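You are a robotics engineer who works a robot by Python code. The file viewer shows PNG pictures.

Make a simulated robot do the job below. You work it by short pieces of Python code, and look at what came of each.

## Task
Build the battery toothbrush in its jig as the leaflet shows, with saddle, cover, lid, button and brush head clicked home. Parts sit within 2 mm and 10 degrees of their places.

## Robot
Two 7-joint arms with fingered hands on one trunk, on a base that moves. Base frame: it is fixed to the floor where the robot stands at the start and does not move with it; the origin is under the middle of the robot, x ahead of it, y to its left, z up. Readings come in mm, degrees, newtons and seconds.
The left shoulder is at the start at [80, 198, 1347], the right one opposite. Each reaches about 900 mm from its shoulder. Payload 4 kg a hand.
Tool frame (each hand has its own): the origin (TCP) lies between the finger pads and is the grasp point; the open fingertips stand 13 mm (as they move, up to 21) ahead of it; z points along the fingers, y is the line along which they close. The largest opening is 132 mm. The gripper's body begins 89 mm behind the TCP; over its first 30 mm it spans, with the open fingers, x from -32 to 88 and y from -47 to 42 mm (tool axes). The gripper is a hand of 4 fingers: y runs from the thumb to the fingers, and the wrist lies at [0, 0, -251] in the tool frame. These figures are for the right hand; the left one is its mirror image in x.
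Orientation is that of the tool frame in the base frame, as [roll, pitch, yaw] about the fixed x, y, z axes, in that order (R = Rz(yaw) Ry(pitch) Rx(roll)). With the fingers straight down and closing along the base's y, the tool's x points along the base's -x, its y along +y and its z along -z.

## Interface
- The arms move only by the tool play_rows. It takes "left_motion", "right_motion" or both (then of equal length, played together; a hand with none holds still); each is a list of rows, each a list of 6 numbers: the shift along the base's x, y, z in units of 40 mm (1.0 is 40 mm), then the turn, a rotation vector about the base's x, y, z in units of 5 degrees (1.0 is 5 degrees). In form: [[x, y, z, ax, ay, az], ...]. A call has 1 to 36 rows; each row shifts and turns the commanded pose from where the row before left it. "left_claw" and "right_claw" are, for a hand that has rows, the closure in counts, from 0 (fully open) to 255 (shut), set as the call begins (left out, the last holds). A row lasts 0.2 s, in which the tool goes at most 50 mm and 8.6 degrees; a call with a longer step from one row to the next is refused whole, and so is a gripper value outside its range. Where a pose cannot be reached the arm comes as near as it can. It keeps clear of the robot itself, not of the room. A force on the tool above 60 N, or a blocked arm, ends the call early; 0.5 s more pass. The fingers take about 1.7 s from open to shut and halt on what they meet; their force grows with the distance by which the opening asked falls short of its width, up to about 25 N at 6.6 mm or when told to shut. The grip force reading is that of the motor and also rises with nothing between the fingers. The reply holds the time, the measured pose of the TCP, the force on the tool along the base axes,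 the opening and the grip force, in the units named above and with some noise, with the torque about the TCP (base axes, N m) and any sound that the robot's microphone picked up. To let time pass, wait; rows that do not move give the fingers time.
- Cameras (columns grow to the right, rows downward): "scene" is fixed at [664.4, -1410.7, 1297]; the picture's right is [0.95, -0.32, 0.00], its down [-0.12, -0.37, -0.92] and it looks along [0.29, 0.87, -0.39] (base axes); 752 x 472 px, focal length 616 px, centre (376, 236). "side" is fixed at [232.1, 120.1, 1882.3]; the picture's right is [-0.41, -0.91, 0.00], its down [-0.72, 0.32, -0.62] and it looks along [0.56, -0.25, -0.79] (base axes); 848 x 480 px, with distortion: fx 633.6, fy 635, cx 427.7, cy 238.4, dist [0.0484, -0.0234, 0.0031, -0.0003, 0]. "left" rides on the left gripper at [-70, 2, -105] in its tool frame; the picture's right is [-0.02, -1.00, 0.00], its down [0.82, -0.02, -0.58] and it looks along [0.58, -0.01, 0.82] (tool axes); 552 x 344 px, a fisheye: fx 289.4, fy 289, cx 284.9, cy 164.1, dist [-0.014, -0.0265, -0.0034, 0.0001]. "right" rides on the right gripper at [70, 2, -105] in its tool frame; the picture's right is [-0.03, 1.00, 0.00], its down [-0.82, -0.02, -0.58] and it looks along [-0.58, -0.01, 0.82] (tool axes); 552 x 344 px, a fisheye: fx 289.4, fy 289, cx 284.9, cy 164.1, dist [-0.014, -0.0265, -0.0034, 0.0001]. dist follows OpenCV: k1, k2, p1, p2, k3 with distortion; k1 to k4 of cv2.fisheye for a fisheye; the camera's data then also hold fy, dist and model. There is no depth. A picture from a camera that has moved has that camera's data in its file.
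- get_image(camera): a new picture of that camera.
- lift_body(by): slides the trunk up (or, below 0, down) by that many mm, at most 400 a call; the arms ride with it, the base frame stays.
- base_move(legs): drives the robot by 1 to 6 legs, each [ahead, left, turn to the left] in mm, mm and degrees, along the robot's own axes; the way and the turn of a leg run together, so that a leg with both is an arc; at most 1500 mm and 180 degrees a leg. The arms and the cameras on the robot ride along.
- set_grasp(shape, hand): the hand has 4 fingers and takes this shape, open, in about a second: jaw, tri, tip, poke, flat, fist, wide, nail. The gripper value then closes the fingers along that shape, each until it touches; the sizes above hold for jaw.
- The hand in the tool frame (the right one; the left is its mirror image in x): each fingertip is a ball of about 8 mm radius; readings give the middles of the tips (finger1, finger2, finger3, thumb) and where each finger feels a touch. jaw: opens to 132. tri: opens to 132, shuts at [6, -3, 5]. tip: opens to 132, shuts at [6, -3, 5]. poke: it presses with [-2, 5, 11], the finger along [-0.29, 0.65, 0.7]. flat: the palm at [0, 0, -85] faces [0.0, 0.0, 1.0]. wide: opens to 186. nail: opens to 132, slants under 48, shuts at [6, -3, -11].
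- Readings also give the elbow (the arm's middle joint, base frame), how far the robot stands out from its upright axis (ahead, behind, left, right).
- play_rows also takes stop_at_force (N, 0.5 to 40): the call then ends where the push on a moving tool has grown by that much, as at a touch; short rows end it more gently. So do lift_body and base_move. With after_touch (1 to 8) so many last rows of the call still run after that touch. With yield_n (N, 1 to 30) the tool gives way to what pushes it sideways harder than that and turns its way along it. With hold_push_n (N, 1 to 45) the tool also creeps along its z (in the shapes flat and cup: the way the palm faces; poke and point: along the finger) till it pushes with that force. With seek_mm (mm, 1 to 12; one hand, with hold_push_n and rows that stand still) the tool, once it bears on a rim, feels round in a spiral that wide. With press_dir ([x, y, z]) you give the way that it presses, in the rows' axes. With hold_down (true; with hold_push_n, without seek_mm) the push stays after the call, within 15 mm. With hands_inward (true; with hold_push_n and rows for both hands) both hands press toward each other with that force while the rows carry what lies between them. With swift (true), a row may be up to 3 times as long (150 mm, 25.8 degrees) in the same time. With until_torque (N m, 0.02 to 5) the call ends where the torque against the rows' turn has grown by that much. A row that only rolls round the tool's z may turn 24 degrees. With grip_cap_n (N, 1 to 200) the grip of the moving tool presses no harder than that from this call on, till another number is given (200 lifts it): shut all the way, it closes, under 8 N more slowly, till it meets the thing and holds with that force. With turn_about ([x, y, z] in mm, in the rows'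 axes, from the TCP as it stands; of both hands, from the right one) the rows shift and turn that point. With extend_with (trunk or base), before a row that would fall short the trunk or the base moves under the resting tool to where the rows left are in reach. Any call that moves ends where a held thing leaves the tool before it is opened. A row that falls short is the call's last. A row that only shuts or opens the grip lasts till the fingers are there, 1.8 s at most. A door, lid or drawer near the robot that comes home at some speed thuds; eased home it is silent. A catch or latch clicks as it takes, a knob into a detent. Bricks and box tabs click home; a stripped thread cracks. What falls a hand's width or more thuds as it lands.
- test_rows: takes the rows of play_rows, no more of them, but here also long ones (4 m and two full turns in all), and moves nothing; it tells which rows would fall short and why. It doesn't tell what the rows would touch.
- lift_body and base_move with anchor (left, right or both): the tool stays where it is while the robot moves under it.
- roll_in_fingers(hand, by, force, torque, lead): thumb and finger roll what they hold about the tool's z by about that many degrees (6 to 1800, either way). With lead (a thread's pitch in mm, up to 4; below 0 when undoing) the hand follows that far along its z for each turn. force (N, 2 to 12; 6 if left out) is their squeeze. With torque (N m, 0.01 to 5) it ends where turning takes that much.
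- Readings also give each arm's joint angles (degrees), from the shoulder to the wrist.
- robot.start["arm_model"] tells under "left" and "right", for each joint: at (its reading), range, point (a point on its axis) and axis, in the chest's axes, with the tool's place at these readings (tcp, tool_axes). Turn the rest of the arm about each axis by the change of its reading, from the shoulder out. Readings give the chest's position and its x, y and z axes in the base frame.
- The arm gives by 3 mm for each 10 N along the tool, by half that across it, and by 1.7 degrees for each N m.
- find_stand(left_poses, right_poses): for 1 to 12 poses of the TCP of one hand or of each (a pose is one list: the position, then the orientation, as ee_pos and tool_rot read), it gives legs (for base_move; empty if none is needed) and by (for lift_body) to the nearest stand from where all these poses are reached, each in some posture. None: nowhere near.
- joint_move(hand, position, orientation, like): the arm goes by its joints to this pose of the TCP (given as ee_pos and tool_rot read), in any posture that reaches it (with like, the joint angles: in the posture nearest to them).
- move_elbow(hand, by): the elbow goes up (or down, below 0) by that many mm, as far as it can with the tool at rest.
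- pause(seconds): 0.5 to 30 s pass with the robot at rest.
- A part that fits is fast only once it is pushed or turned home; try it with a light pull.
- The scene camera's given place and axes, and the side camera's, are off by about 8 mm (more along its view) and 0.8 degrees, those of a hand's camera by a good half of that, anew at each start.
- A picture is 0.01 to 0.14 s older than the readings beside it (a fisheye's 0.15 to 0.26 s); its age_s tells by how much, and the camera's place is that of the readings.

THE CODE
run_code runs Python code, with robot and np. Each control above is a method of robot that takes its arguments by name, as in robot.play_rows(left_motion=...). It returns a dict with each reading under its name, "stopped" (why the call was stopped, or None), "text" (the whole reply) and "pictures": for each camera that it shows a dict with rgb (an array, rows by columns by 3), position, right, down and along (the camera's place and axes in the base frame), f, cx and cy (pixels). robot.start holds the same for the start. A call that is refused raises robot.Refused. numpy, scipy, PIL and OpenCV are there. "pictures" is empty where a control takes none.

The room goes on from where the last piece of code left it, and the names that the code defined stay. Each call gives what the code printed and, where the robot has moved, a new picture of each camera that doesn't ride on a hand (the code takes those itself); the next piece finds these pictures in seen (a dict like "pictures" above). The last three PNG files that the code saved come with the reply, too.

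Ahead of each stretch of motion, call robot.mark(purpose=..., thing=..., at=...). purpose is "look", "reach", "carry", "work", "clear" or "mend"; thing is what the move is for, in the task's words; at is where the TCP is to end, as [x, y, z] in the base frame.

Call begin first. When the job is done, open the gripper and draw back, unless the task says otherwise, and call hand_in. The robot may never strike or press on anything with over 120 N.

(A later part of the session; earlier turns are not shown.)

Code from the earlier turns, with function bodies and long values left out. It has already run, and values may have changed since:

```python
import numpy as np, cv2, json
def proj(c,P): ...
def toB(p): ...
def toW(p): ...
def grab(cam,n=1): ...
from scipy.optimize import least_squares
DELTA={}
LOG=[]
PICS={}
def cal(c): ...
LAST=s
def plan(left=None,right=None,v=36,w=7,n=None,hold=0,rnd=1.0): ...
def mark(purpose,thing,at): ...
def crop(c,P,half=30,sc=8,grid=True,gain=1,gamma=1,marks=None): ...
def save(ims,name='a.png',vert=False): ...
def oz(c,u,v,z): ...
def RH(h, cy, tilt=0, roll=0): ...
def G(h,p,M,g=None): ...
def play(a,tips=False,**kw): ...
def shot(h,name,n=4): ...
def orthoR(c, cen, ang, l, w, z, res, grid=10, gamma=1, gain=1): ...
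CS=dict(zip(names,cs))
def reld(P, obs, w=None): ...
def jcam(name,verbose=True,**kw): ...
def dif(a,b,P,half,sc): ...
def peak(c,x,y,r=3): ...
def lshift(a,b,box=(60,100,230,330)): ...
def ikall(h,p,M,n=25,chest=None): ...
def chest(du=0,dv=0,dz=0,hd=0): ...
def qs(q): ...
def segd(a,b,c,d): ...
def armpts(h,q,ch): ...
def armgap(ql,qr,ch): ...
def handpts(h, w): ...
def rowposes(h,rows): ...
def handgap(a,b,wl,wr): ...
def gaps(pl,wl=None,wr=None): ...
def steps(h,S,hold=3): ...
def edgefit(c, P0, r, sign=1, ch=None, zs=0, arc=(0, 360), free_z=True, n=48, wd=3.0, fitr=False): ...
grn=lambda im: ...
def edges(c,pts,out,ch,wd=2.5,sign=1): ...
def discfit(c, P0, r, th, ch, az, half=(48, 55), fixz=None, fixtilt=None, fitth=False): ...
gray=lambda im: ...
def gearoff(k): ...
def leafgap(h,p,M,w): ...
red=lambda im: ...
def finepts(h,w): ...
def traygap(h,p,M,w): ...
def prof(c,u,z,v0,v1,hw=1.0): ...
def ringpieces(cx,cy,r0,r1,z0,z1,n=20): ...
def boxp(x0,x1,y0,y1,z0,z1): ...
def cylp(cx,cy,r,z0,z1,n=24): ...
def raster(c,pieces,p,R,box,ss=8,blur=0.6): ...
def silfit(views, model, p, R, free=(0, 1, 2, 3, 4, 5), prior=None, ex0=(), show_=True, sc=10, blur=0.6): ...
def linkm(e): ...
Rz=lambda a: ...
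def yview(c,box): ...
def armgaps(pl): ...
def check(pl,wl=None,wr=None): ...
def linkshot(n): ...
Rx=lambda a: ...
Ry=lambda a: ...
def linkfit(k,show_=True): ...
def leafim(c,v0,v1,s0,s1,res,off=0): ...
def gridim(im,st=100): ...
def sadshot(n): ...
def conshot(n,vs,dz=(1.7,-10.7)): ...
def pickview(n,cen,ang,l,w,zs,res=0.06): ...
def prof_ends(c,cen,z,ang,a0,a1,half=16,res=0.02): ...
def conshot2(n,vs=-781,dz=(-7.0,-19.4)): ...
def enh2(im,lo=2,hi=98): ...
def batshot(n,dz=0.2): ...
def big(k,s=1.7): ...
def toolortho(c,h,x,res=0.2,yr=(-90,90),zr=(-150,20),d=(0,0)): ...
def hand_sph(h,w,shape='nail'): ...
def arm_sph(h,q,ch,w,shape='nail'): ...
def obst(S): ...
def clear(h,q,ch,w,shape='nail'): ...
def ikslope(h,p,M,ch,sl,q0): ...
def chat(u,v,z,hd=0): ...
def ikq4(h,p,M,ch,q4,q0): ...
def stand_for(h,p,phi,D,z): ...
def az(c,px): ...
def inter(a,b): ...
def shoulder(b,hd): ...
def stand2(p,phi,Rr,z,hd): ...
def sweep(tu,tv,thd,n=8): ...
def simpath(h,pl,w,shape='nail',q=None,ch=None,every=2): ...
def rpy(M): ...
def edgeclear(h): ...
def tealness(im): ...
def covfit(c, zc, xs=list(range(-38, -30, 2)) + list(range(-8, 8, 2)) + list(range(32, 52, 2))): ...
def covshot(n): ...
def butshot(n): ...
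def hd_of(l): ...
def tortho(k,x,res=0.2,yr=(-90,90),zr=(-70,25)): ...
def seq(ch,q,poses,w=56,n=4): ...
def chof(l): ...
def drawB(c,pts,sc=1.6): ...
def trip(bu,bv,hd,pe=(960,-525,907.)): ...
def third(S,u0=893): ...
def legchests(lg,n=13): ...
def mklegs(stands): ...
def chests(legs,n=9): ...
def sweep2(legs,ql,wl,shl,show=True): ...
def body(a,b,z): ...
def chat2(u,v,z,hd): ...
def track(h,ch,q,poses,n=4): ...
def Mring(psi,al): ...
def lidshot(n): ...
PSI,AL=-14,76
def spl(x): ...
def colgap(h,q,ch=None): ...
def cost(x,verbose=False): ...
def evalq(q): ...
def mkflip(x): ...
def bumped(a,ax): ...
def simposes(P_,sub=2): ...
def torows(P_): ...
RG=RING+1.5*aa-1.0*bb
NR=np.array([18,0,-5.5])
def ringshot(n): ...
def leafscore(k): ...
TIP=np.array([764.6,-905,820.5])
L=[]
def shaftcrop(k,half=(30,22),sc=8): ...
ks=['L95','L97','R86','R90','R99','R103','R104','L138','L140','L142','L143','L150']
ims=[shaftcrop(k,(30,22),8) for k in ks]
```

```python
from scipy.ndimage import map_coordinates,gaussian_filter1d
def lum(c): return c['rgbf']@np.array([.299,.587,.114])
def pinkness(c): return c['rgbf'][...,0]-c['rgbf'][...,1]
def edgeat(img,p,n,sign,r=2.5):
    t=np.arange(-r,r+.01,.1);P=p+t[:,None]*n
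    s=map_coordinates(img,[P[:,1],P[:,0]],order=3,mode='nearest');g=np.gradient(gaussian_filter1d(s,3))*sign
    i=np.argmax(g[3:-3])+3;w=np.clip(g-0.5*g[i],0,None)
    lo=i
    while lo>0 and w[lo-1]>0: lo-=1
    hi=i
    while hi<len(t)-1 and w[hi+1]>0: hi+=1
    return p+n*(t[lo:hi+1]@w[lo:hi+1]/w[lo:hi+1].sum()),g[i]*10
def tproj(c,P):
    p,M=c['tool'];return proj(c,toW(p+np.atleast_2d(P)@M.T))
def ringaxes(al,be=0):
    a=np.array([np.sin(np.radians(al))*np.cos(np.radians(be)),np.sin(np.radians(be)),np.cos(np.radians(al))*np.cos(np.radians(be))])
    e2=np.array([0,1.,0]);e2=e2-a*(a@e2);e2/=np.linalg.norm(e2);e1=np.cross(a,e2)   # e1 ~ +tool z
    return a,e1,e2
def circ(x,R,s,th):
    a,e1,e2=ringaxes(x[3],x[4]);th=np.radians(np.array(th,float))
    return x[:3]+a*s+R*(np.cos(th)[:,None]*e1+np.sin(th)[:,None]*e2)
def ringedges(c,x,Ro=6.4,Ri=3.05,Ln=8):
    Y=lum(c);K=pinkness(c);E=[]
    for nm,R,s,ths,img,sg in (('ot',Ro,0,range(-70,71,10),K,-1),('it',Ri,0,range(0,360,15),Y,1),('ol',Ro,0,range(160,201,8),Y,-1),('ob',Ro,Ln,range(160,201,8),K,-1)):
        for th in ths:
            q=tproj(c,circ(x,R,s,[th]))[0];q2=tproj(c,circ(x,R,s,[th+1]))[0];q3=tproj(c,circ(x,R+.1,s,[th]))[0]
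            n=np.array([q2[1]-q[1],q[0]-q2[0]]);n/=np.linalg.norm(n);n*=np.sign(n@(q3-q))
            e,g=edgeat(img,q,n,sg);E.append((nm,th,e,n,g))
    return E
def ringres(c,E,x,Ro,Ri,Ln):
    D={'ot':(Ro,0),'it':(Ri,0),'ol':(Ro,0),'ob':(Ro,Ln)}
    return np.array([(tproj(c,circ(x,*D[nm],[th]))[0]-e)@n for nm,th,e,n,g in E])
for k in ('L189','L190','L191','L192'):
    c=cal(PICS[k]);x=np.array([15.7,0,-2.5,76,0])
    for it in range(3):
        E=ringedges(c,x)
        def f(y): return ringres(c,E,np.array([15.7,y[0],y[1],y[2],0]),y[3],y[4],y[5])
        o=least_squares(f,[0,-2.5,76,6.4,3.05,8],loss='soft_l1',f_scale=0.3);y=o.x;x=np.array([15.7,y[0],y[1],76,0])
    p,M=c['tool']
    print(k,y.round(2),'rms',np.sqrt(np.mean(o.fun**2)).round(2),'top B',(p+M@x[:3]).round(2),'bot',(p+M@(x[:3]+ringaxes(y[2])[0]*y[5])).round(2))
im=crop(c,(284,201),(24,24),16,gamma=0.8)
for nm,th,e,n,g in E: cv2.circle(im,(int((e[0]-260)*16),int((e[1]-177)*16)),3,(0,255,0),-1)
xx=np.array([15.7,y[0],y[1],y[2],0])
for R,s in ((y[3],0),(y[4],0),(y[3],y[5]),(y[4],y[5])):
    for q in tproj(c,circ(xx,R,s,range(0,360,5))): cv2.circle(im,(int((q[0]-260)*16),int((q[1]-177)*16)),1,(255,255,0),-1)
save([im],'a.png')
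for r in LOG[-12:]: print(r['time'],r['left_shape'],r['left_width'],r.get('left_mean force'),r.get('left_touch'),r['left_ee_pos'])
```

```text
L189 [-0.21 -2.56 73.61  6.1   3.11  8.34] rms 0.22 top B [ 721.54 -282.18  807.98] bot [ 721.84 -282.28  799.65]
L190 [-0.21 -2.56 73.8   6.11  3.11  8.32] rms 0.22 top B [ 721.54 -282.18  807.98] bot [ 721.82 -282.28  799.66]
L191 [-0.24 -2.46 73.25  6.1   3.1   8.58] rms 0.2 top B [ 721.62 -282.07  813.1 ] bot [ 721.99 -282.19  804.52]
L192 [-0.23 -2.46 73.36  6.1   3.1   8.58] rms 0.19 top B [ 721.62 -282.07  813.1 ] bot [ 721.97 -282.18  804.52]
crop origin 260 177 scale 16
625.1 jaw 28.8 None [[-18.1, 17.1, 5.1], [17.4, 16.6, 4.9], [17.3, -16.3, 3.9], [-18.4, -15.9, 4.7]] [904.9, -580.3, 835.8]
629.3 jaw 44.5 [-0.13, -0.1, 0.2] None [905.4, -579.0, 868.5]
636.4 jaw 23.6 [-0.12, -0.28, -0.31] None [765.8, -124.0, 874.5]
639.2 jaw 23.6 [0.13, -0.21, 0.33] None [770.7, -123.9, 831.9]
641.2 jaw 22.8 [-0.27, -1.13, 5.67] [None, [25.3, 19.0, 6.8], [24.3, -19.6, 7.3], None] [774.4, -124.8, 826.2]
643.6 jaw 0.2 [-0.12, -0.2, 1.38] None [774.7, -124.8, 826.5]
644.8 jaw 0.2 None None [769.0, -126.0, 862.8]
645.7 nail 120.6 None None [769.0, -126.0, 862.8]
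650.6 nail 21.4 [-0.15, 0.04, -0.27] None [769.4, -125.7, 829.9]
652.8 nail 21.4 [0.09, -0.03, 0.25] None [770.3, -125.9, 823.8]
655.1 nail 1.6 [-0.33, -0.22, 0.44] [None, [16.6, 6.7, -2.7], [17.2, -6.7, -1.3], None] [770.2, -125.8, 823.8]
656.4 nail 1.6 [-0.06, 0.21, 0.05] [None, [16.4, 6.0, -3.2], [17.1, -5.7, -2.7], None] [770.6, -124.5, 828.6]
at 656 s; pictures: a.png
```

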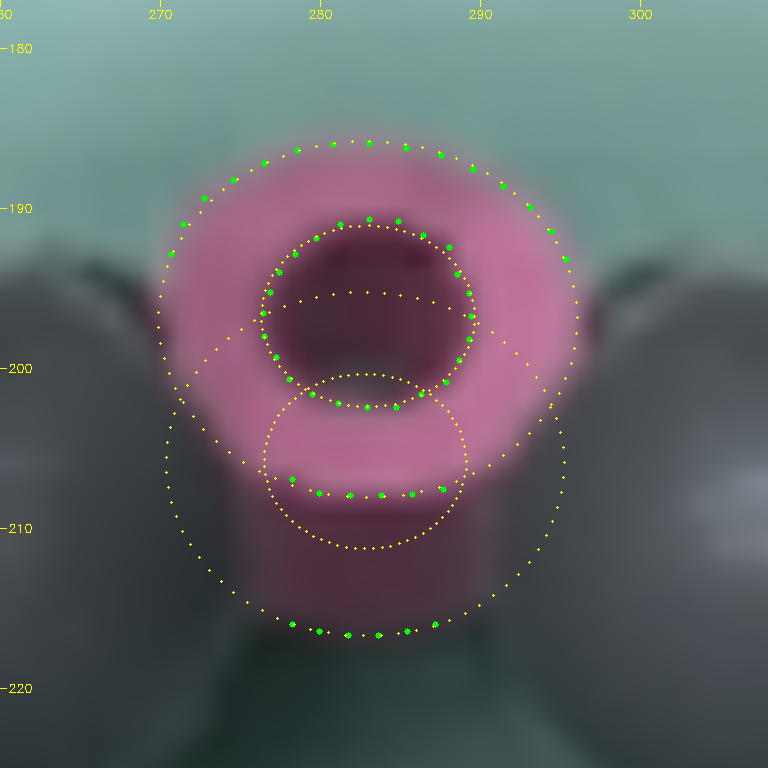

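```python
c=cal(PICS['L190']);p,M=c['tool'];dn=M.T@np.array([0,0,-1.]);al0=np.degrees(np.arctan2(dn[0],dn[2]));be0=np.degrees(np.arcsin(dn[1]));print(al0,be0)
x=np.array([15.7,-.2,-2.5,al0,be0]);E=ringedges(c,x,6.1,3.1,8.2)
def f(y):
    xx=np.r_[y[:3],al0,be0];b=p+M@(xx[:3]+ringaxes(al0,be0)[0]*y[5])
    return np.r_[ringres(c,E,xx,y[3],y[4],y[5]),(b[2]-800)*10]
o=least_squares(f,[15.7,0,-2.5,6.1,3.1,8],loss='soft_l1',f_scale=0.3);y=o.x;print(y.round(2),np.sqrt(np.mean(o.fun**2)))
RING0=np.r_[y[:3],al0,be0];RD_=y[3:]
def ringfit(k,x0=None,fixal=False):
    c=cal(PICS[k]);x=(RING0 if x0 is None else x0).copy()
    for it in range(3):
        E=ringedges(c,x,*RD_)
        f=lambda y: np.r_[ringres(c,E,np.r_[y[:4],x[4]],*RD_),(y[0]-RING0[0])*2]
        o=least_squares(f,x[:4],loss='soft_l1',f_scale=0.3);x=np.r_[o.x,x[4]]
    return x,np.sqrt(np.mean(o.fun**2))
for k in('L189','L190','L191','L192'): print(k,ringfit(k))
ax=ringaxes(al0)[0];RL=RING0[:3]+ax*RD_[2];print('lead face centre',RL)
Mfin=RH('left',270,90-al0);print(Mfin@ax)
WL=[G('left',(722,-288,850),Mring(PSI,74),NR),G('left',(740,-380,880),Mring(-25,60),NR),G('left',(765,-560,890),RH('left',305,-25),NR),G('left',(765,-800,880),RH('left',280,0),NR),G('left',(764.6,-915,868),Mfin,RL),G('left',(764.6,-932,845),Mfin,RL)]
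WR=[G('right',(710,-1200,915),RH('right',270))]
pl=plan(left=WL,right=WR,v=32,w=6,hold=3)
check(pl)
simpath('left',pl,10);simpath('right',pl,10,every=6)
```

```text
75.81371811623372 0.14931839343322084
[15.82 -0.22 -2.43  6.21  3.15  7.83] 0.23195671359616635
L189 (array([15.84, -0.22, -2.42, 75.44,  0.15]), np.float64(0.2276909107630279))
L190 (array([15.83, -0.22, -2.43, 75.54,  0.15]), np.float64(0.22934302352176947))
L191 (array([15.78, -0.24, -2.4 , 75.62,  0.15]), np.float64(0.2134510234920728))
L192 (array([15.78, -0.23, -2.41, 75.7 ,  0.15]), np.float64(0.21283023560443926))
lead face centre [23.41 -0.22 -0.52]
[ 0.  1. -0.]
30 rows; every row is in reach
 hands 84 arms (175, ' -55   46    2   20   21  -97   86', '  40  -33   64   66  139  120  -81')
  left tray 24.3 leaf 100
  right tray 115.9 leaf 178
0 [ 729. -285.  835.]   83   14    8   29  107 -104   -7 0.0 {'arm_gm': 304, 'arm_tb': 514, 'arm_wall': 602, 'h_gm': 103, 'h_gus': 258, 'h_wall': 404, 'zmin': 851}
2 [ 737. -314.  871.]   80   -6   24   49  104 -107    9 0.0 {'arm_gm': 308, 'arm_tb': 498, 'arm_wall': 585, 'h_gm': 108, 'h_gus': 239, 'h_wall': 393, 'zmin': 905}
4 [ 749. -370.  888.]   72  -20   33   63   96 -107   19 0.0 {'arm_gm': 302, 'arm_tb': 488, 'arm_wall': 550, 'h_gm': 104, 'h_gus': 216, 'h_wall': 373, 'zmin': 957}
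6 [ 757. -422.  893.]   63  -28   37   73   87 -106   24 0.0 {'arm_gm': 289, 'arm_tb': 472, 'arm_wall': 513, 'h_gm': 97, 'h_gus': 213, 'h_wall': 358, 'zmin': 995}
8 [ 763. -470.  893.]   51  -34   40   80   77 -104   29 0.0 {'arm_gm': 270, 'arm_tb': 432, 'arm_wall': 474, 'h_gm': 97, 'h_gus': 217, 'h_wall': 346, 'zmin': 1024}
10 [ 769. -518.  893.]   36  -36   43   85   67 -102   38 0.0 {'arm_gm': 247, 'arm_tb': 387, 'arm_wall': 432, 'h_gm': 113, 'h_gus': 235, 'h_wall': 334, 'zmin': 1039}
12 [ 774. -567.  892.]   20  -36   46   85   58 -105   49 0.0 {'arm_gm': 231, 'arm_tb': 339, 'arm_wall': 388, 'h_gm': 140, 'h_gus': 262, 'h_wall': 320, 'zmin': 1047}
14 [ 774. -626.  889.]    4  -36   47   85   50 -104   59 0.0 {'arm_gm': 250, 'arm_tb': 306, 'arm_wall': 366, 'h_gm': 162, 'h_gus': 304, 'h_wall': 314, 'zmin': 1050}
16 [ 772. -688.  884.]  -13  -32   48   81   43 -106   69 0.0 {'arm_gm': 294, 'arm_tb': 291, 'arm_wall': 350, 'h_gm': 160, 'h_gus': 361, 'h_wall': 311, 'zmin': 1051}
18 [ 770. -750.  880.]  -26  -24   48   72   40 -110   79 0.0 {'arm_gm': 353, 'arm_tb': 280, 'arm_wall': 337, 'h_gm': 158, 'h_gus': 424, 'h_wall': 310, 'zmin': 1053}
20 [ 768. -812.  875.]  -37  -12   46   61   38 -114   85 0.0 {'arm_gm': 404, 'arm_tb': 270, 'arm_wall': 327, 'h_gm': 156, 'h_gus': 491, 'h_wall': 311, 'zmin': 1057}
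22 [ 767. -873.  869.]  -46    4   38   47   34 -115   90 0.0 {'arm_gm': 440, 'arm_tb': 265, 'arm_wall': 326, 'h_gm': 154, 'h_gus': 559, 'h_wall': 313, 'zmin': 1066}
24 [ 765. -933.  858.]  -54   29   21   29   27 -109   90 0.0 {'arm_gm': 482, 'arm_tb': 260, 'arm_wall': 329, 'h_gm': 151, 'h_gus': 626, 'h_wall': 316, 'zmin': 1054}
26 [ 765. -955.  839.]  -55   46    2   20   21  -97   86 0.0 {'arm_gm': 505, 'arm_tb': 250, 'arm_wall': 329, 'h_gm': 141, 'h_gus': 647, 'h_wall': 317, 'zmin': 1034}
28 [ 765. -955.  839.]  -55   46    2   20   21  -97   86 0.0 {'arm_gm': 505, 'arm_tb': 250, 'arm_wall': 329, 'h_gm': 141, 'h_gus': 647, 'h_wall': 317, 'zmin': 1034}
29 [ 765. -955.  839.]  -55   46    2   20   21  -97   86 0.0 {'arm_gm': 505, 'arm_tb': 250, 'arm_wall': 329, 'h_gm': 141, 'h_gus': 647, 'h_wall': 317, 'zmin': 1034}
0 [  772. -1003.   932.]    7  -35   64   73  135  127  -52 0.0 {'arm_gm': 610, 'arm_tb': 294, 'arm_wall': 322, 'h_gm': 183, 'h_gus': 679, 'h_wall': 309, 'zmin': 1087}
6 [  757. -1044.   927.]   15  -37   64   73  136  125  -59 0.0 {'arm_gm': 652, 'arm_tb': 304, 'arm_wall': 337, 'h_gm': 194, 'h_gus': 722, 'h_wall': 324, 'zmin': 1086}
12 [  742. -1088.   922.]   23  -37   64   72  137  123  -66 0.0 {'arm_gm': 686, 'arm_tb': 320, 'arm_wall': 352, 'h_gm': 208, 'h_gus': 768, 'h_wall': 339, 'zmin': 1085}
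18 [  727. -1131.   918.]   31  -36   64   70  138  122  -73 0.0 {'arm_gm': 700, 'arm_tb': 339, 'arm_wall': 367, 'h_gm': 230, 'h_gus': 814, 'h_wall': 354, 'zmin': 1083}
24 [  712. -1175.   913.]   39  -33   64   67  139  121  -80 0.0 {'arm_gm': 702, 'arm_tb': 363, 'arm_wall': 382, 'h_gm': 258, 'h_gus': 860, 'h_wall': 369, 'zmin': 1082}
29 [  710. -1182.   912.]   40  -33   64   66  139  120  -81 0.0 {'arm_gm': 703, 'arm_tb': 367, 'arm_wall': 384, 'h_gm': 263, 'h_gus': 867, 'h_wall': 371, 'zmin': 1082}
at 656 s; pictures: scene, side
```

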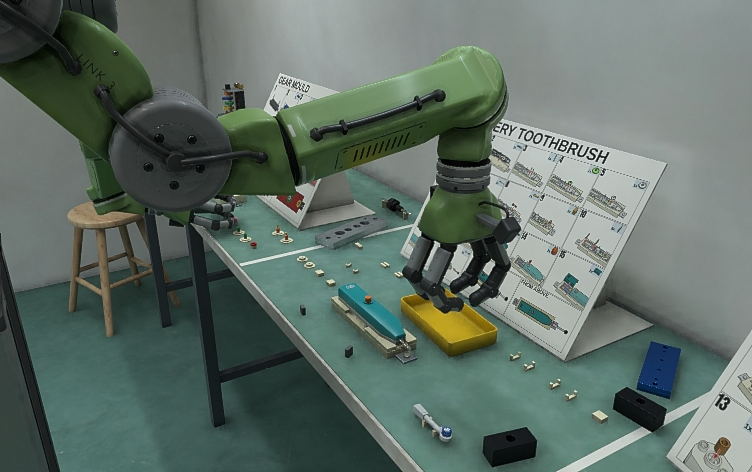

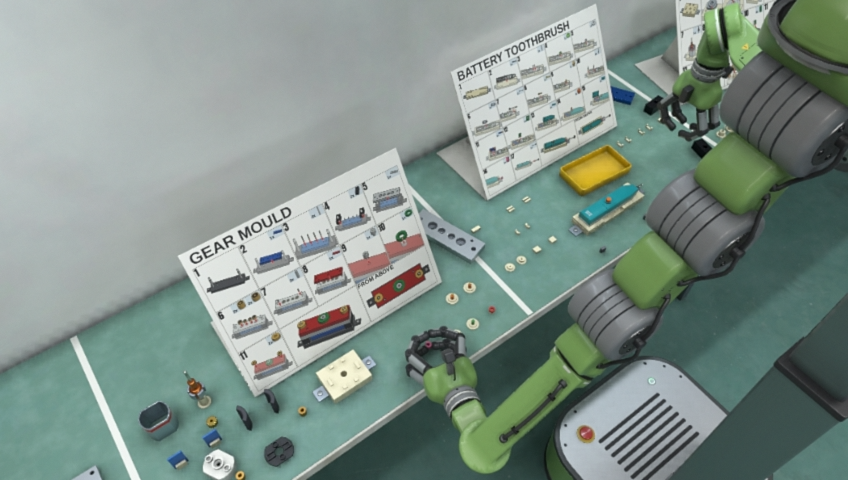

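```python
c=shot('right','R125',12)
WL=[G('left',(722,-288,850),Mring(PSI,74),NR),G('left',(742,-380,880),Mring(-25,60),NR),G('left',(768,-560,890),RH('left',305,-25),NR),G('left',(765,-770,884),RH('left',280,-4),NR),G('left',(764.6,-850,876),RH('left',271,2),NR)]
pl=plan(left=WL,right=WR,v=28,w=5.5,hold=3)
check(pl)
ch=chest();q=np.array(LAST['left_joint angles'])
Q,e=track('left',ch,q,rowposes('left',pl['left_motion'])+[G('left',(764.6,-915,860),Mfin,RL),G('left',(764.6,-925,830),Mfin,RL),G('left',(764.6,-917,820.5),Mfin,RL)],n=2)
print(e,Q[:,1].min(),[qs(x) for x in Q[-7::2]])
if len(pl['left_motion'])<=36 and e<0.5:
    mark('carry','pink ring',(764.6,-868,871))
    r=play(pl,tips=True)
    c=shot('left','L193',12);print(ringfit('L193'));save([big('L193',2)],'a.png')
```

```text
29 rows; every row is in reach
 hands 191 arms (270, ' -44   -1   41   52   36 -113   82', '  40  -33   64   66  139  120  -81')
  left tray 48.2 leaf 98
  right tray 116.0 leaf 178
0.001135110582077532 -36.68169157452342 [' -44   -2   41   51   36 -113   82', ' -54   32   18   27   26 -107   89', ' -55   50   -4   19   19  -92   85', ' -54   49   -4   20   18  -91   84']
t 663.1 stopped None ['stops so far: 1']
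  left G [ 764.9  -850.02  876.09] ypr [91.1 -0.1  1.8] inn [0.3, -0.0, 0.2] F [0.2 0.  0. ] T [0.02 0.04 0.01] w 0.0 g 5.3 q [ -44   -2   41   53   36 -114   82] touch None
   tips [[-17.7, 4.8, -11.1], [17.3, 6.5, -12.1], [17.7, -5.7, -12.1], [-18.2, -7.2, -10.7]]
  right G [  709.28 -1199.14   915.66] ypr [-89.9   0.1   0.2] inn [-1.1, 1.3, 1.1] F [-0.1  0.1 -0. ] T [ 0.01 -0.    0.03] w 9.4 g 0.0 q [ 40 -33  64  68 139 121 -82] touch None
   tips [[18.2, 12.5, -11.5], [-18.1, 13.5, -10.9], [-19.0, -12.5, -10.5], [17.9, -12.6, -10.6]]
code447:12: RuntimeWarning: invalid value encountered in scalar divide
  return p+n*(t[lo:hi+1]@w[lo:hi+1]/w[lo:hi+1].sum()),g[i]*10
Traceback (most recent call last):
  File "code449", line 11, in <module>
    c=shot('left','L193',12);print(ringfit('L193'));save([big('L193',2)],'a.png')
                                   ~~~~~~~^^^^^^^^
  File "code448", line 13, in ringfit
    o=least_squares(f,x[:4],loss='soft_l1',f_scale=0.3);x=np.r_[o.x,x[4]]
ValueError: Residuals are not finite in the initial point.
at 663 s; pictures: scene, side
```

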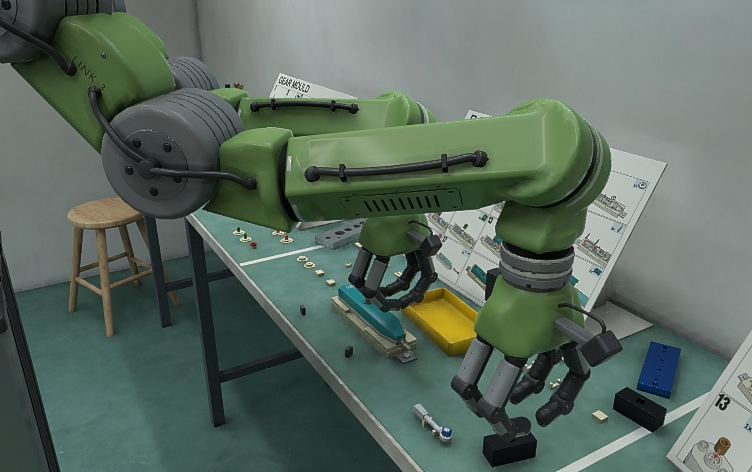

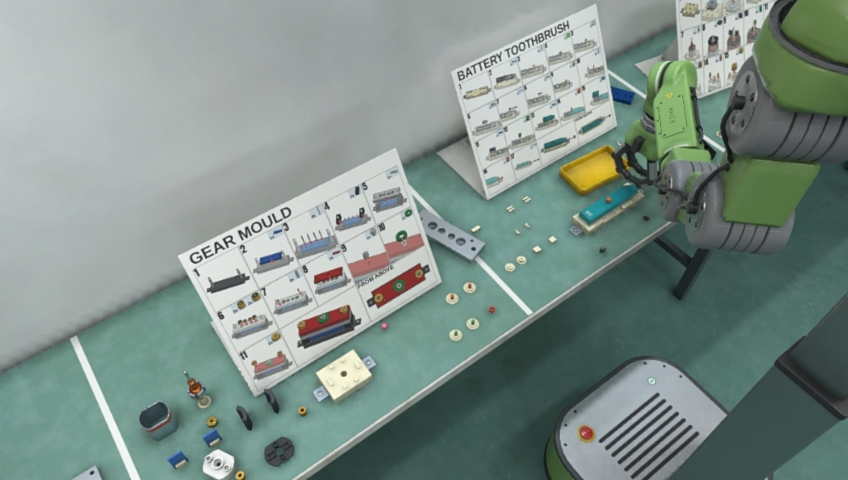

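```python
print(LAST['text'])
s=grab('side',16);PICS['S4']=s;sc=grab('scene',16);PICS['SC4']=sc
cs=cal(s) if 'side' in DELTA else s
print(DELTA.keys())
K=s['rgbf'][...,0]-s['rgbf'][...,1];w=np.clip(K[316:336,375:395]-0,0,None);yy,xx=np.mgrid[316:336,375:395];px,py=(xx*w).sum()/w.sum(),(yy*w).sum()/w.sum();print(px,py,oz(cs,px,py,805))
ims=[crop(cs,(px,py),14,16)]
for k in ('S3','S2','S_now'):
    c=cal(PICS[k]) if 'side' in DELTA else PICS[k]
    ims.append(crop(c,np.array([704,-277,804.]),14,16))
save(ims[:3],'a.png');save([big('L193',2)],'b.png')
```

```text
time: 663.1
left_ee_pos: [929.2, -689.0, 870.1]
left_tool_rot: [-180.0, -1.9, 103.1]
left_ft_force: [0.5, -0.2, 0.4]
left_mean force: [0.22, 0.09, 0.0]
left_ft_torque: [0.01, 0.04, 0.01]
left_width: 0.0
left_grip_force: 5.3
left_shape: nail
left_fingertips: [[-17.7, 4.8, -11.1], [17.3, 6.5, -12.1], [17.7, -5.7, -12.1], [-18.2, -7.2, -10.7]]
left_joint angles: [-44.2, -2.3, 41.3, 52.6, 36.2, -113.6, 82.4]
left_elbow: [667.2, -537.5, 1148.7]
right_ee_pos: [938.5, -1008.3, 912.3]
right_tool_rot: [-179.9, 0.3, -77.9]
right_ft_force: [-0.2, 0.3, 0.1]
right_mean force: [-0.09, 0.04, -0.03]
right_ft_torque: [0.01, 0.0, 0.03]
right_width: 9.4
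right_grip_force: 0.0
right_shape: nail
right_fingertips: [[18.2, 12.5, -11.5], [-18.1, 13.5, -10.9], [-19.0, -12.5, -10.5], [17.9, -12.6, -10.6]]
right_joint angles: [40.1, -33.4, 63.9, 67.6, 138.6, 121.4, -81.7]
right_elbow: [666.7, -862.9, 1156.6]
left joints allow a turn about the tool's z of: [260.0, -90.0]
right joints allow a turn about the tool's z of: [260.0, -90.0]
trunk travel left (down, up): [-837.0, 3.0]
robot x, y, heading: [524.4, -679.4, 12.4]
stands out: [453.0, 275.0, 292.0, 506.0]
chest position: [526.9, -678.5, 1424.9]
chest axes: [[0.9774, 0.2114, -0.0013], [-0.2114, 0.9774, 0.0011], [0.0015, -0.0008, 1.0]]
stops so far: 1
dict_keys(['left', 'right'])
384.04886852264525 325.38184614418884 [ 808.36 -234.28  805.  ]
crop origin 370 311 scale 16
crop origin 420 339 scale 16
crop origin 420 339 scale 16
crop origin 420 339 scale 16
at 663 s; pictures: a.png, b.png
```

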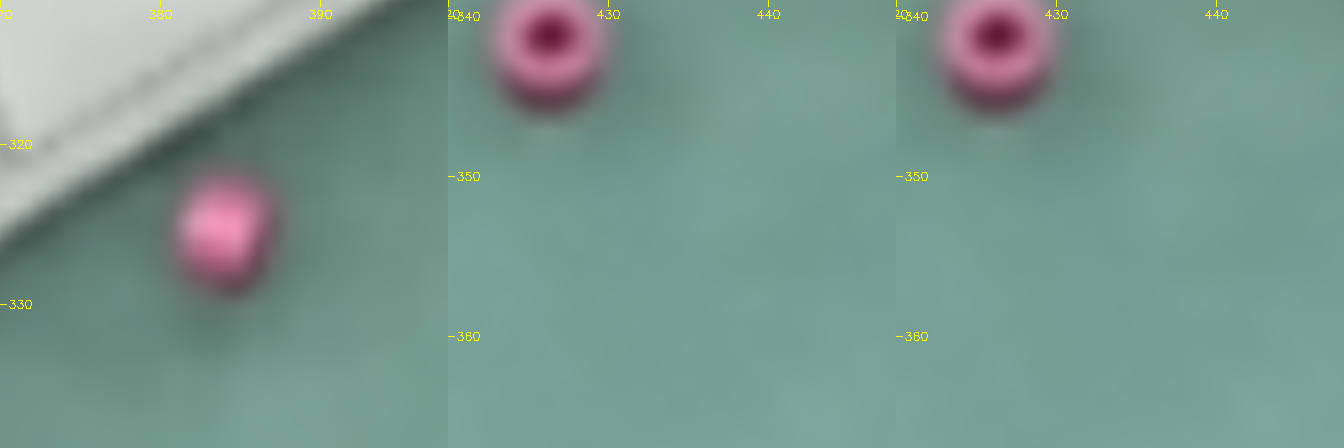

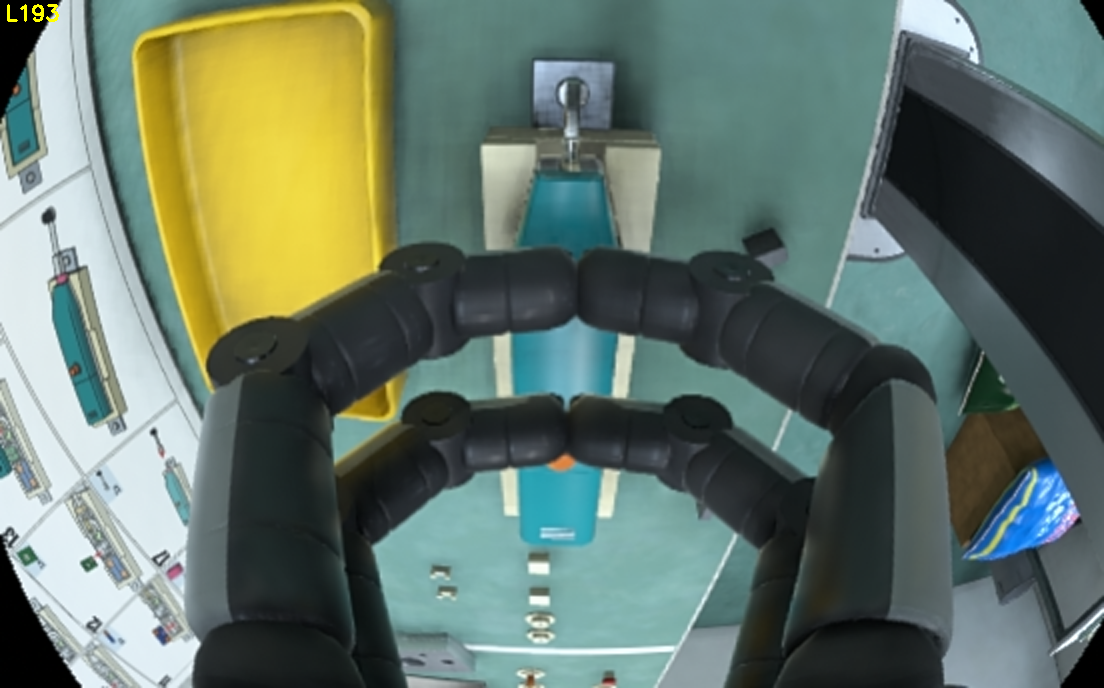

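```python
for r in LOG:
    for h in('left','right'):
        t=r.get(h+'_touch')
        if t and sum(x is not None for x in t) in (2,3) and r[h+'_grip_force']>1:
            tp=r[h+'_fingertips']
            s=' '.join('%d:(%.0f,%.1f,%.1f|%.1f,%.1f)'%(i,x[0],x[1],x[2],tp[i][1],tp[i][2]) for i,x in enumerate(t) if x is not None)
            print(r['time'],h[0],r[h+'_shape'],r[h+'_width'],r[h+'_grip_force'],s)
```

```text
6,-11.0)
234.9 l nail 6.0 3.5 0:(-19,10.8,-3.2|15.2,-10.5) 3:(-19,-9.5,-3.2|-14.0,-11.6)
236.4 l nail 5.6 3.1 0:(-19,10.6,-2.7|15.2,-10.5) 3:(-20,-9.0,-3.1|-14.0,-11.6)
246.2 l nail 1.0 7.0 0:(-22,1.9,-6.4|8.0,-12.9) 3:(-21,-0.7,-10.9|-6.9,-12.6)
260.8 r nail 0.0 4.8 0:(19,2.8,-5.0|7.6,-10.9) 3:(19,-3.2,-3.8|-8.5,-11.2)
262.7 r nail 0.0 8.0 0:(18,2.8,-4.2|8.4,-10.0) 3:(20,-3.3,-3.9|-7.8,-10.4)
266.7 r nail 0.0 8.2 0:(20,3.3,-3.1|8.4,-10.0) 3:(19,-3.5,-4.7|-7.8,-10.4)
268.6 r nail 0.0 8.1 0:(19,2.5,-3.2|8.4,-10.0) 3:(19,-2.1,-4.1|-7.8,-10.4)
279.2 l nail 5.9 8.9 0:(-17,9.5,-4.1|14.0,-10.1) 3:(-18,-9.4,-3.5|-14.3,-10.6)
280.5 l nail 4.8 8.6 0:(-16,8.5,-3.5|14.0,-10.1) 3:(-19,-10.4,-3.6|-14.5,-9.5)
284.0 l nail 5.0 8.5 0:(-15,8.8,-3.2|14.0,-10.1) 3:(-19,-9.7,-3.5|-14.5,-9.5)
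285.9 l nail 5.6 9.1 0:(-17,9.9,-3.3|15.4,-10.0) 3:(-19,-8.8,-3.9|-14.6,-11.5)
287.6 l nail 5.1 9.2 0:(-18,8.0,-4.6|13.9,-11.0) 3:(-19,-9.9,-3.5|-14.8,-10.4)
290.5 l nail 4.9 8.7 0:(-18,8.7,-3.6|13.9,-11.0) 3:(-19,-10.2,-2.2|-14.4,-10.1)
296.6 r nail 6.8 6.1 0:(18,9.7,-11.3|15.5,-11.1) 3:(18,-9.1,-11.1|-15.2,-10.8)
297.4 r nail 6.6 6.4 0:(17,9.8,-10.0|15.5,-11.1) 3:(18,-8.9,-11.3|-15.2,-10.8)
299.9 r nail 6.5 5.8 0:(18,10.4,-9.9|15.5,-11.1) 3:(18,-9.0,-11.2|-15.2,-10.8)
301.7 r nail 6.5 6.2 0:(18,9.5,-10.6|15.5,-11.1) 3:(18,-8.3,-11.2|-15.2,-10.8)
302.2 r nail 6.5 5.9 0:(18,10.3,-11.3|15.5,-11.1) 3:(18,-8.8,-11.5|-15.2,-10.8)
319.1 r nail 2.6 5.9 0:(17,5.2,-4.6|9.8,-11.8) 3:(19,-5.7,-5.2|-10.9,-11.3)
320.6 r nail 2.6 6.4 0:(17,5.3,-4.0|9.8,-11.8) 3:(19,-6.6,-4.2|-10.9,-11.3)
321.6 r nail 2.1 6.1 0:(18,4.2,-3.9|9.7,-9.6) 3:(19,-6.0,-4.1|-10.9,-11.3)
325.4 r nail 2.1 5.8 0:(17,3.8,-2.7|9.7,-9.9) 3:(18,-5.5,-3.7|-10.9,-11.3)
326.7 r nail 2.1 6.0 0:(17,3.7,-2.7|9.7,-9.9) 3:(18,-6.5,-3.7|-10.9,-11.3)
328.2 r nail 2.1 5.7 0:(18,3.7,-2.4|9.7,-9.9) 3:(18,-5.1,-3.7|-10.9,-11.3)
329.9 r nail 2.1 6.0 0:(17,3.9,-3.1|9.7,-9.9) 3:(18,-5.8,-3.9|-10.9,-11.3)
331.2 r nail 2.1 6.2 0:(18,4.4,-3.2|9.7,-9.9) 3:(17,-6.4,-3.5|-10.9,-11.3)
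331.8 r nail 2.1 6.0 0:(18,4.1,-2.6|9.7,-9.9) 3:(18,-5.9,-3.3|-10.9,-11.3)
333.1 r nail 2.1 6.3 0:(17,4.1,-3.1|9.7,-9.9) 3:(18,-6.3,-2.6|-10.9,-11.3)
334.8 r nail 2.1 6.1 0:(17,4.4,-3.0|9.7,-9.9) 3:(18,-6.2,-3.7|-10.9,-11.3)
335.9 r nail 2.1 6.4 0:(17,4.7,-3.0|9.7,-9.9) 3:(18,-6.0,-4.3|-10.9,-11.3)
340.8 r nail 2.1 6.3 0:(18,4.3,-2.9|9.7,-9.9) 3:(18,-5.8,-3.0|-10.9,-11.3)
341.9 r nail 2.1 5.7 0:(18,4.1,-2.8|9.7,-9.9) 3:(18,-6.5,-2.5|-10.9,-11.3)
343.2 r nail 2.1 5.9 0:(18,4.9,-2.8|9.7,-9.9) 3:(17,-5.9,-2.8|-10.9,-11.3)
344.7 r nail 2.1 6.0 0:(18,3.9,-2.9|9.7,-9.9) 3:(19,-5.2,-3.4|-10.9,-11.3)
346.3 r nail 2.1 6.1 0:(18,3.7,-2.8|8.8,-11.0) 3:(18,-7.2,-3.6|-10.9,-11.3)
348.0 r nail 2.1 5.5 0:(18,3.5,-2.6|8.8,-11.0) 3:(18,-5.7,-3.4|-10.9,-11.3)
349.7 r nail 2.1 5.9 0:(18,3.9,-2.7|8.8,-11.0) 3:(18,-6.4,-3.2|-10.9,-11.3)
351.4 r nail 2.1 5.7 0:(18,4.3,-2.6|8.8,-11.0) 3:(18,-6.1,-3.3|-10.9,-11.3)
352.7 r nail 2.1 6.3 0:(18,4.5,-2.8|8.8,-11.0) 3:(18,-6.5,-2.1|-10.9,-11.3)
354.0 r nail 2.1 5.9 0:(18,4.5,-2.7|8.8,-11.0) 3:(18,-5.7,-2.6|-10.9,-11.3)
354.9 r nail 2.1 5.3 0:(18,5.1,-3.3|8.8,-11.0) 3:(18,-5.9,-3.0|-10.9,-11.3)
356.0 r nail 2.1 5.4 0:(18,4.7,-3.0|8.8,-11.0) 3:(18,-5.5,-2.9|-10.9,-11.3)
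357.3 r nail 2.1 5.6 0:(18,3.7,-2.9|8.8,-11.0) 3:(18,-6.6,-2.8|-10.9,-11.3)
357.8 r nail 2.1 6.3 0:(18,4.1,-3.2|8.8,-11.0) 3:(18,-6.6,-3.1|-10.9,-11.3)
367.9 r nail 3.7 6.8 0:(18,6.5,-4.6|12.0,-11.6) 3:(18,-6.5,-4.0|-11.7,-10.9)
368.9 r nail 3.3 7.3 0:(19,5.2,-4.2|12.0,-11.6) 3:(18,-6.5,-3.5|-11.7,-10.9)
372.0 r nail 2.7 6.7 0:(17,5.9,-3.5|10.9,-9.7) 3:(19,-7.2,-2.9|-11.1,-11.3)
375.0 r nail 3.0 6.8 0:(18,5.9,-3.8|11.3,-11.6) 3:(18,-7.0,-3.3|-13.2,-11.6)
383.6 l nail 9.1 7.3 0:(-19,11.9,-3.5|16.9,-11.3) 3:(-18,-11.1,-4.9|-16.4,-11.2)
384.6 l nail 7.8 6.2 0:(-19,12.5,-4.2|16.9,-11.3) 3:(-18,-11.2,-3.4|-16.4,-11.2)
388.3 l nail 7.5 6.5 0:(-21,12.6,-3.0|17.2,-9.7) 3:(-20,-11.2,-4.3|-15.1,-10.0)
389.6 l nail 7.5 7.8 0:(-20,12.2,-3.7|17.2,-9.7) 3:(-20,-11.3,-4.1|-15.1,-10.0)
391.7 l nail 7.9 6.4 0:(-19,13.0,-4.8|17.2,-9.7) 3:(-19,-9.9,-4.5|-14.9,-11.6)
393.0 l nail 7.7 7.1 0:(-19,12.6,-4.2|17.2,-9.7) 3:(-19,-11.3,-2.7|-16.4,-11.1)
394.9 l nail 7.7 7.0 0:(-19,11.2,-3.3|17.2,-9.7) 3:(-19,-10.4,-3.3|-16.6,-9.5)
396.2 l nail 7.7 7.1 0:(-19,12.2,-4.0|17.2,-9.7) 3:(-19,-10.7,-3.3|-16.6,-9.5)
397.5 l nail 7.7 7.4 0:(-19,11.9,-4.6|17.2,-9.7) 3:(-18,-11.5,-3.0|-14.4,-11.7)
398.6 l nail 7.8 7.3 0:(-18,11.6,-4.0|17.2,-9.7) 3:(-19,-10.9,-3.7|-14.4,-11.7)
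399.7 l nail 7.5 6.9 0:(-18,11.8,-3.2|17.2,-9.7) 3:(-19,-11.1,-2.8|-14.4,-11.7)
400.8 l nail 7.5 7.2 0:(-18,12.2,-3.5|17.2,-9.7) 3:(-20,-11.9,-2.6|-14.4,-11.7)
402.4 l nail 7.5 7.2 0:(-18,12.5,-4.4|17.2,-9.7) 3:(-19,-11.1,-3.5|-14.4,-11.7)
403.8 l nail 7.5 7.3 0:(-18,12.1,-3.8|17.2,-9.7) 3:(-19,-11.4,-2.8|-14.4,-11.7)
405.9 l nail 7.5 7.1 0:(-18,12.4,-4.3|17.2,-9.7) 3:(-18,-11.0,-4.5|-14.4,-11.7)
415.7 l nail 8.2 5.2 0:(-21,10.9,-4.7|17.0,-11.8) 3:(-21,-10.8,-3.2|-15.6,-11.1)
416.9 l nail 6.5 3.4 0:(-21,12.2,-3.2|16.7,-10.0) 3:(-21,-11.4,-2.7|-15.9,-10.5)
421.3 l nail 6.5 3.3 0:(-21,11.8,-3.6|16.7,-10.0) 3:(-22,-10.4,-3.9|-15.9,-10.5)
422.8 l nail 6.5 2.4 0:(-21,12.1,-2.6|16.7,-10.0) 3:(-22,-10.9,-2.9|-15.9,-10.5)
424.1 l nail 6.1 3.2 0:(-21,11.6,-2.4|16.7,-10.0) 3:(-21,-10.5,-3.3|-15.9,-10.5)
425.6 l nail 6.5 2.9 0:(-21,12.3,-4.0|16.9,-11.3) 3:(-21,-11.5,-3.0|-15.9,-10.5)
428.0 l nail 6.1 4.4 0:(-20,12.2,-2.8|17.5,-10.0) 3:(-21,-11.4,-3.2|-15.9,-10.5)
437.0 r nail 1.9 8.5 0:(17,5.7,-3.7|10.7,-10.9) 3:(20,-4.7,-4.0|-10.4,-11.4)
438.1 r nail 0.5 8.6 0:(18,4.7,-3.9|10.7,-10.9) 3:(19,-5.2,-2.9|-10.2,-9.8)
443.8 r nail 0.5 7.8 0:(18,4.8,-3.6|10.7,-10.9) 3:(19,-4.9,-2.7|-10.2,-9.8)
445.6 r nail 0.5 8.3 0:(18,5.0,-3.7|10.7,-10.9) 3:(18,-4.7,-3.0|-10.2,-9.8)
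447.0 r nail 0.5 7.7 0:(18,5.1,-3.6|10.7,-10.9) 3:(19,-5.3,-3.3|-10.2,-9.8)
448.8 r nail 0.8 8.0 0:(19,5.8,-3.6|10.2,-10.1) 3:(19,-4.6,-3.9|-9.9,-10.5)
449.3 r nail 0.8 7.7 0:(18,5.5,-2.7|10.2,-10.1) 3:(19,-4.5,-3.7|-9.9,-10.5)
459.4 r nail 2.0 8.3 0:(16,4.8,-4.0|9.5,-9.8) 3:(17,-4.9,-5.1|-10.4,-11.6)
460.5 r nail 1.3 8.4 0:(17,5.4,-3.5|9.5,-9.8) 3:(18,-4.5,-5.0|-9.5,-10.4)
463.8 r nail 1.3 7.9 0:(17,4.0,-3.9|9.5,-9.8) 3:(17,-4.8,-5.3|-9.5,-10.4)
465.5 r nail 1.3 7.9 0:(17,3.9,-4.0|9.5,-9.8) 3:(16,-5.0,-5.2|-9.5,-10.4)
467.5 r nail 1.3 8.2 0:(16,3.8,-3.9|9.5,-9.8) 3:(18,-5.4,-4.9|-9.5,-10.4)
468.3 r nail 1.3 7.9 0:(17,3.9,-4.0|9.5,-9.8) 3:(18,-5.1,-5.4|-9.5,-10.4)
500.9 l nail 4.2 6.9 1:(17,10.0,-4.3|15.6,-11.3) 2:(19,-10.5,-3.9|-15.1,-11.4)
501.8 l nail 4.9 6.7 1:(19,9.6,-3.9|15.6,-11.3) 2:(18,-9.5,-3.7|-15.1,-11.4)
503.3 l nail 4.9 7.4 1:(18,9.1,-3.8|15.6,-11.3) 2:(18,-9.4,-4.1|-15.1,-11.4)
508.3 l nail 4.9 7.0 1:(18,10.1,-4.3|15.6,-11.3) 2:(18,-10.3,-3.8|-15.1,-11.4)
510.3 l nail 4.9 6.9 1:(18,10.2,-3.8|15.6,-11.3) 2:(18,-10.3,-3.9|-15.1,-11.4)
511.2 l nail 4.9 6.8 1:(18,9.3,-4.3|15.6,-11.3) 2:(18,-9.9,-4.0|-15.1,-11.4)
514.4 l nail 4.9 7.2 1:(18,9.6,-3.8|15.6,-11.3) 2:(18,-11.2,-4.8|-15.1,-11.4)
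516.9 l nail 4.9 6.4 1:(18,10.0,-3.8|15.6,-11.3) 2:(18,-10.6,-3.6|-15.1,-11.4)
518.4 l nail 4.9 6.6 1:(18,9.4,-4.3|15.6,-11.3) 2:(18,-9.9,-3.3|-15.1,-11.4)
519.7 l nail 4.9 7.2 1:(18,10.6,-4.5|15.6,-11.3) 2:(18,-10.0,-3.7|-15.1,-11.4)
521.7 l nail 4.9 6.9 1:(18,10.3,-3.4|15.6,-11.3) 2:(17,-10.1,-3.6|-15.1,-11.4)
522.9 l nail 4.9 7.0 1:(18,10.2,-3.6|15.6,-11.3) 2:(19,-9.8,-4.3|-15.1,-11.4)
567.6 l nail 3.3 5.9 0:(-19,4.8,-10.5|10.0,-11.6) 3:(-20,-5.7,-9.7|-11.0,-11.1)
568.9 l nail 3.1 5.9 0:(-19,5.2,-11.0|10.0,-11.6) 3:(-20,-4.8,-11.3|-11.0,-11.1)
575.1 l nail 2.2 6.2 0:(-18,4.1,-10.2|10.0,-11.6) 3:(-19,-6.1,-9.9|-10.6,-10.1)
576.5 l nail 2.2 6.5 0:(-18,4.0,-10.2|10.3,-10.1) 3:(-19,-6.6,-10.4|-10.6,-10.1)
577.6 l nail 2.3 5.7 0:(-18,3.4,-10.3|10.3,-10.1) 3:(-18,-5.5,-8.4|-10.7,-11.4)
578.8 l nail 2.3 6.7 0:(-19,3.1,-10.2|10.0,-11.0) 3:(-18,-5.4,-9.8|-10.7,-11.4)
655.1 l nail 1.6 4.8 1:(17,6.7,-2.7|11.3,-9.8) 2:(17,-6.7,-1.3|-10.5,-9.5)
656.4 l nail 1.6 5.4 1:(16,6.0,-3.2|11.3,-9.8) 2:(17,-5.7,-2.7|-10.5,-9.5)
at 663 s; pictures: none, as the robot has not moved
```

```python
print([ (k,globals()[k]) for k in ('RG','RG1','RG2') if k in globals()])
def pinkc(c,px,py,r=9):
    K=c['rgbf'][...,0]-c['rgbf'][...,1];y0,x0=int(py),int(px);sub=K[y0-r:y0+r+1,x0-r:x0+r+1];w=np.clip(sub-np.median(sub)-15,0,None);yy,xx=np.mgrid[y0-r:y0+r+1,x0-r:x0+r+1]
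    return (xx*w).sum()/w.sum(),(yy*w).sum()/w.sum()
a=pinkc(PICS['S3'],426,342);b=pinkc(PICS['S4'],384,325);print(a,b,oz(PICS['S3'],*a,805),oz(PICS['S4'],*b,807))
bias=np.r_[RG[:2],0]-np.r_[oz(PICS['S3'],*a,805)[:2],0];RG3=oz(PICS['S4'],*b,807)+bias;print(bias,RG3)
# render a lying ring for several azimuths
def raycyl(o,D,cen,ax,Ro,Ri,Ln):
    # returns t and normal for an annular cylinder
    oc=o-cen;oa=oc@ax;Da=D@ax;op=oc-oa*ax;Dp=D-Da[:,None]*ax
    A=(Dp**2).sum(1);Bq=Dp@op;T=np.full(len(D),np.inf);N=np.zeros_like(D);Kd=np.zeros(len(D),int)
    for R,sg,kd in ((Ro,-1,1),(Ri,1,2)):
        d=Bq**2-A*(op@op-R*R);ok=d>0;t=(-Bq+sg*np.sqrt(np.abs(d)))/A;ok&=np.abs(oa+t*Da)<=Ln/2;ok&=t<T
        T[ok]=t[ok];N[ok]=(-sg*(op+t[:,None]*Dp)/R)[ok];Kd[ok]=kd
    for s in(-1,1):
        t=(s*Ln/2-oa)/Da;rr=np.linalg.norm(op+t[:,None]*Dp,axis=1);ok=(rr<=Ro)&(rr>=Ri)&(t<T)
        T[ok]=t[ok];N[ok]=s*ax;Kd[ok]=3
    return T,N,Kd
c=PICS['S4'];P0=oz(c,*b,806.2);x0,y0=int(b[0])-7,int(b[1])-7;S=8
xs=x0+np.arange(14*S)/S;ys=y0+np.arange(14*S)/S
Dd=np.array([oz(c,x,y,806.2) for y in ys[::S*13//1-1+1][:2] for x in xs[::S*13][:2]])
o_=toB(c['position']);gx,gy=np.meshgrid(np.arange(14*S)/(13*S),np.arange(14*S)/(13*S))
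Pp=(Dd[0]*((1-gx)*(1-gy))[...,None]+Dd[1]*(gx*(1-gy))[...,None]+Dd[2]*((1-gx)*gy)[...,None]+Dd[3]*(gx*gy)[...,None]).reshape(-1,3);D=Pp-o_;D/=np.linalg.norm(D,axis=1)[:,None]
ims=[cv2.resize(crop(c,(x0+7,y0+7),7,S,grid=False),None,fx=2,fy=2)]
for az in range(0,180,15):
    ax=np.array([np.cos(np.radians(az)),np.sin(np.radians(az)),0]);T,N,Kd=raycyl(o_,D,P0,ax,6.2,3.15,7.8)
    sh=0.35+0.65*np.clip(N[:,2],0,1);sh[Kd==2]=0.3;im=np.where(np.isfinite(T)[:,None],sh[:,None]*np.array([245,140,185.]),np.array([100,132,120.])).reshape(14*S,14*S,3)
    im=cv2.GaussianBlur(im,(0,0),S*0.6).astype(np.uint8);im=cv2.resize(im,None,fx=2,fy=2);cv2.putText(im,str(az),(4,18),0,0.6,(255,255,0),2);ims.append(im)
ims.append(ims[0])
save([np.hstack(ims[:7]),np.hstack(ims[7:])],'a.png',vert=True)
save([crop(PICS['SC4'],RG3,30,8)],'b.png')
```

```text
[('RG', array([ 730.71, -283.73,  808.4 ])), ('RG2', array([ 717.98, -280.66,  808.4 ]))]
(np.float64(426.2951721328173), np.float64(341.78977388470156)) (np.float64(383.45007533795973), np.float64(324.62367097472463)) [ 730.78 -279.35  805.  ] [ 809.41 -233.72  807.  ]
[-0.06 -4.38  0.  ] [ 809.35 -238.1   807.  ]
crop origin 376 317 scale 8
crop origin 232 176 scale 8
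at 663 s; pictures: a.png, b.png
```

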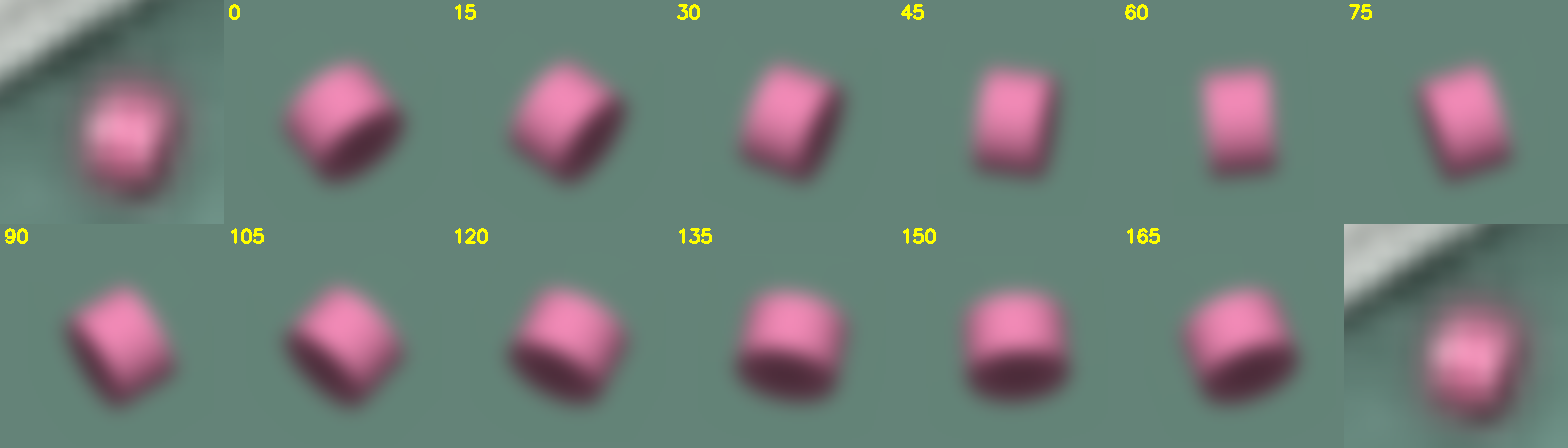

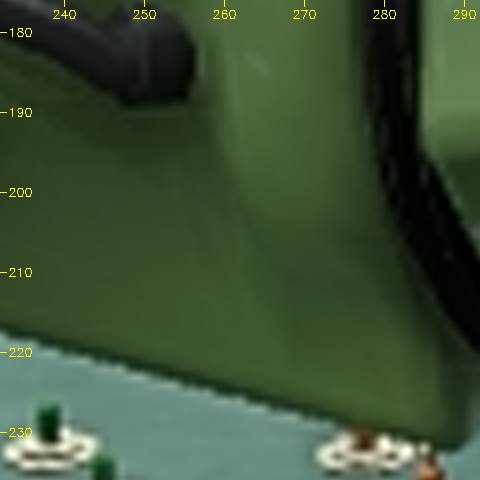

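```python
ims=[orthoR(cal(PICS[k]),(810,-240),0,(-50,60),(-70,70),800,0.25,grid=10) for k in('L182','L187','L190')]
save(ims,'a.png')
print(PICS['L187']['tips'],PICS['L188']['tips'])
save([tortho('L188',18,0.2),tortho('L193',18,0.2)],'b.png',vert=True)
```

```text
[[-17.9, 19.0, -11.1], [18.3, 19.1, -11.6], [17.9, -19.5, -11.0], [-16.9, -18.6, -11.7]] [[-17.9, 19.0, -11.1], [18.3, 19.1, -11.6], [17.9, -19.5, -11.0], [-16.9, -18.6, -11.7]]
at 663 s; pictures: a.png, b.png
```

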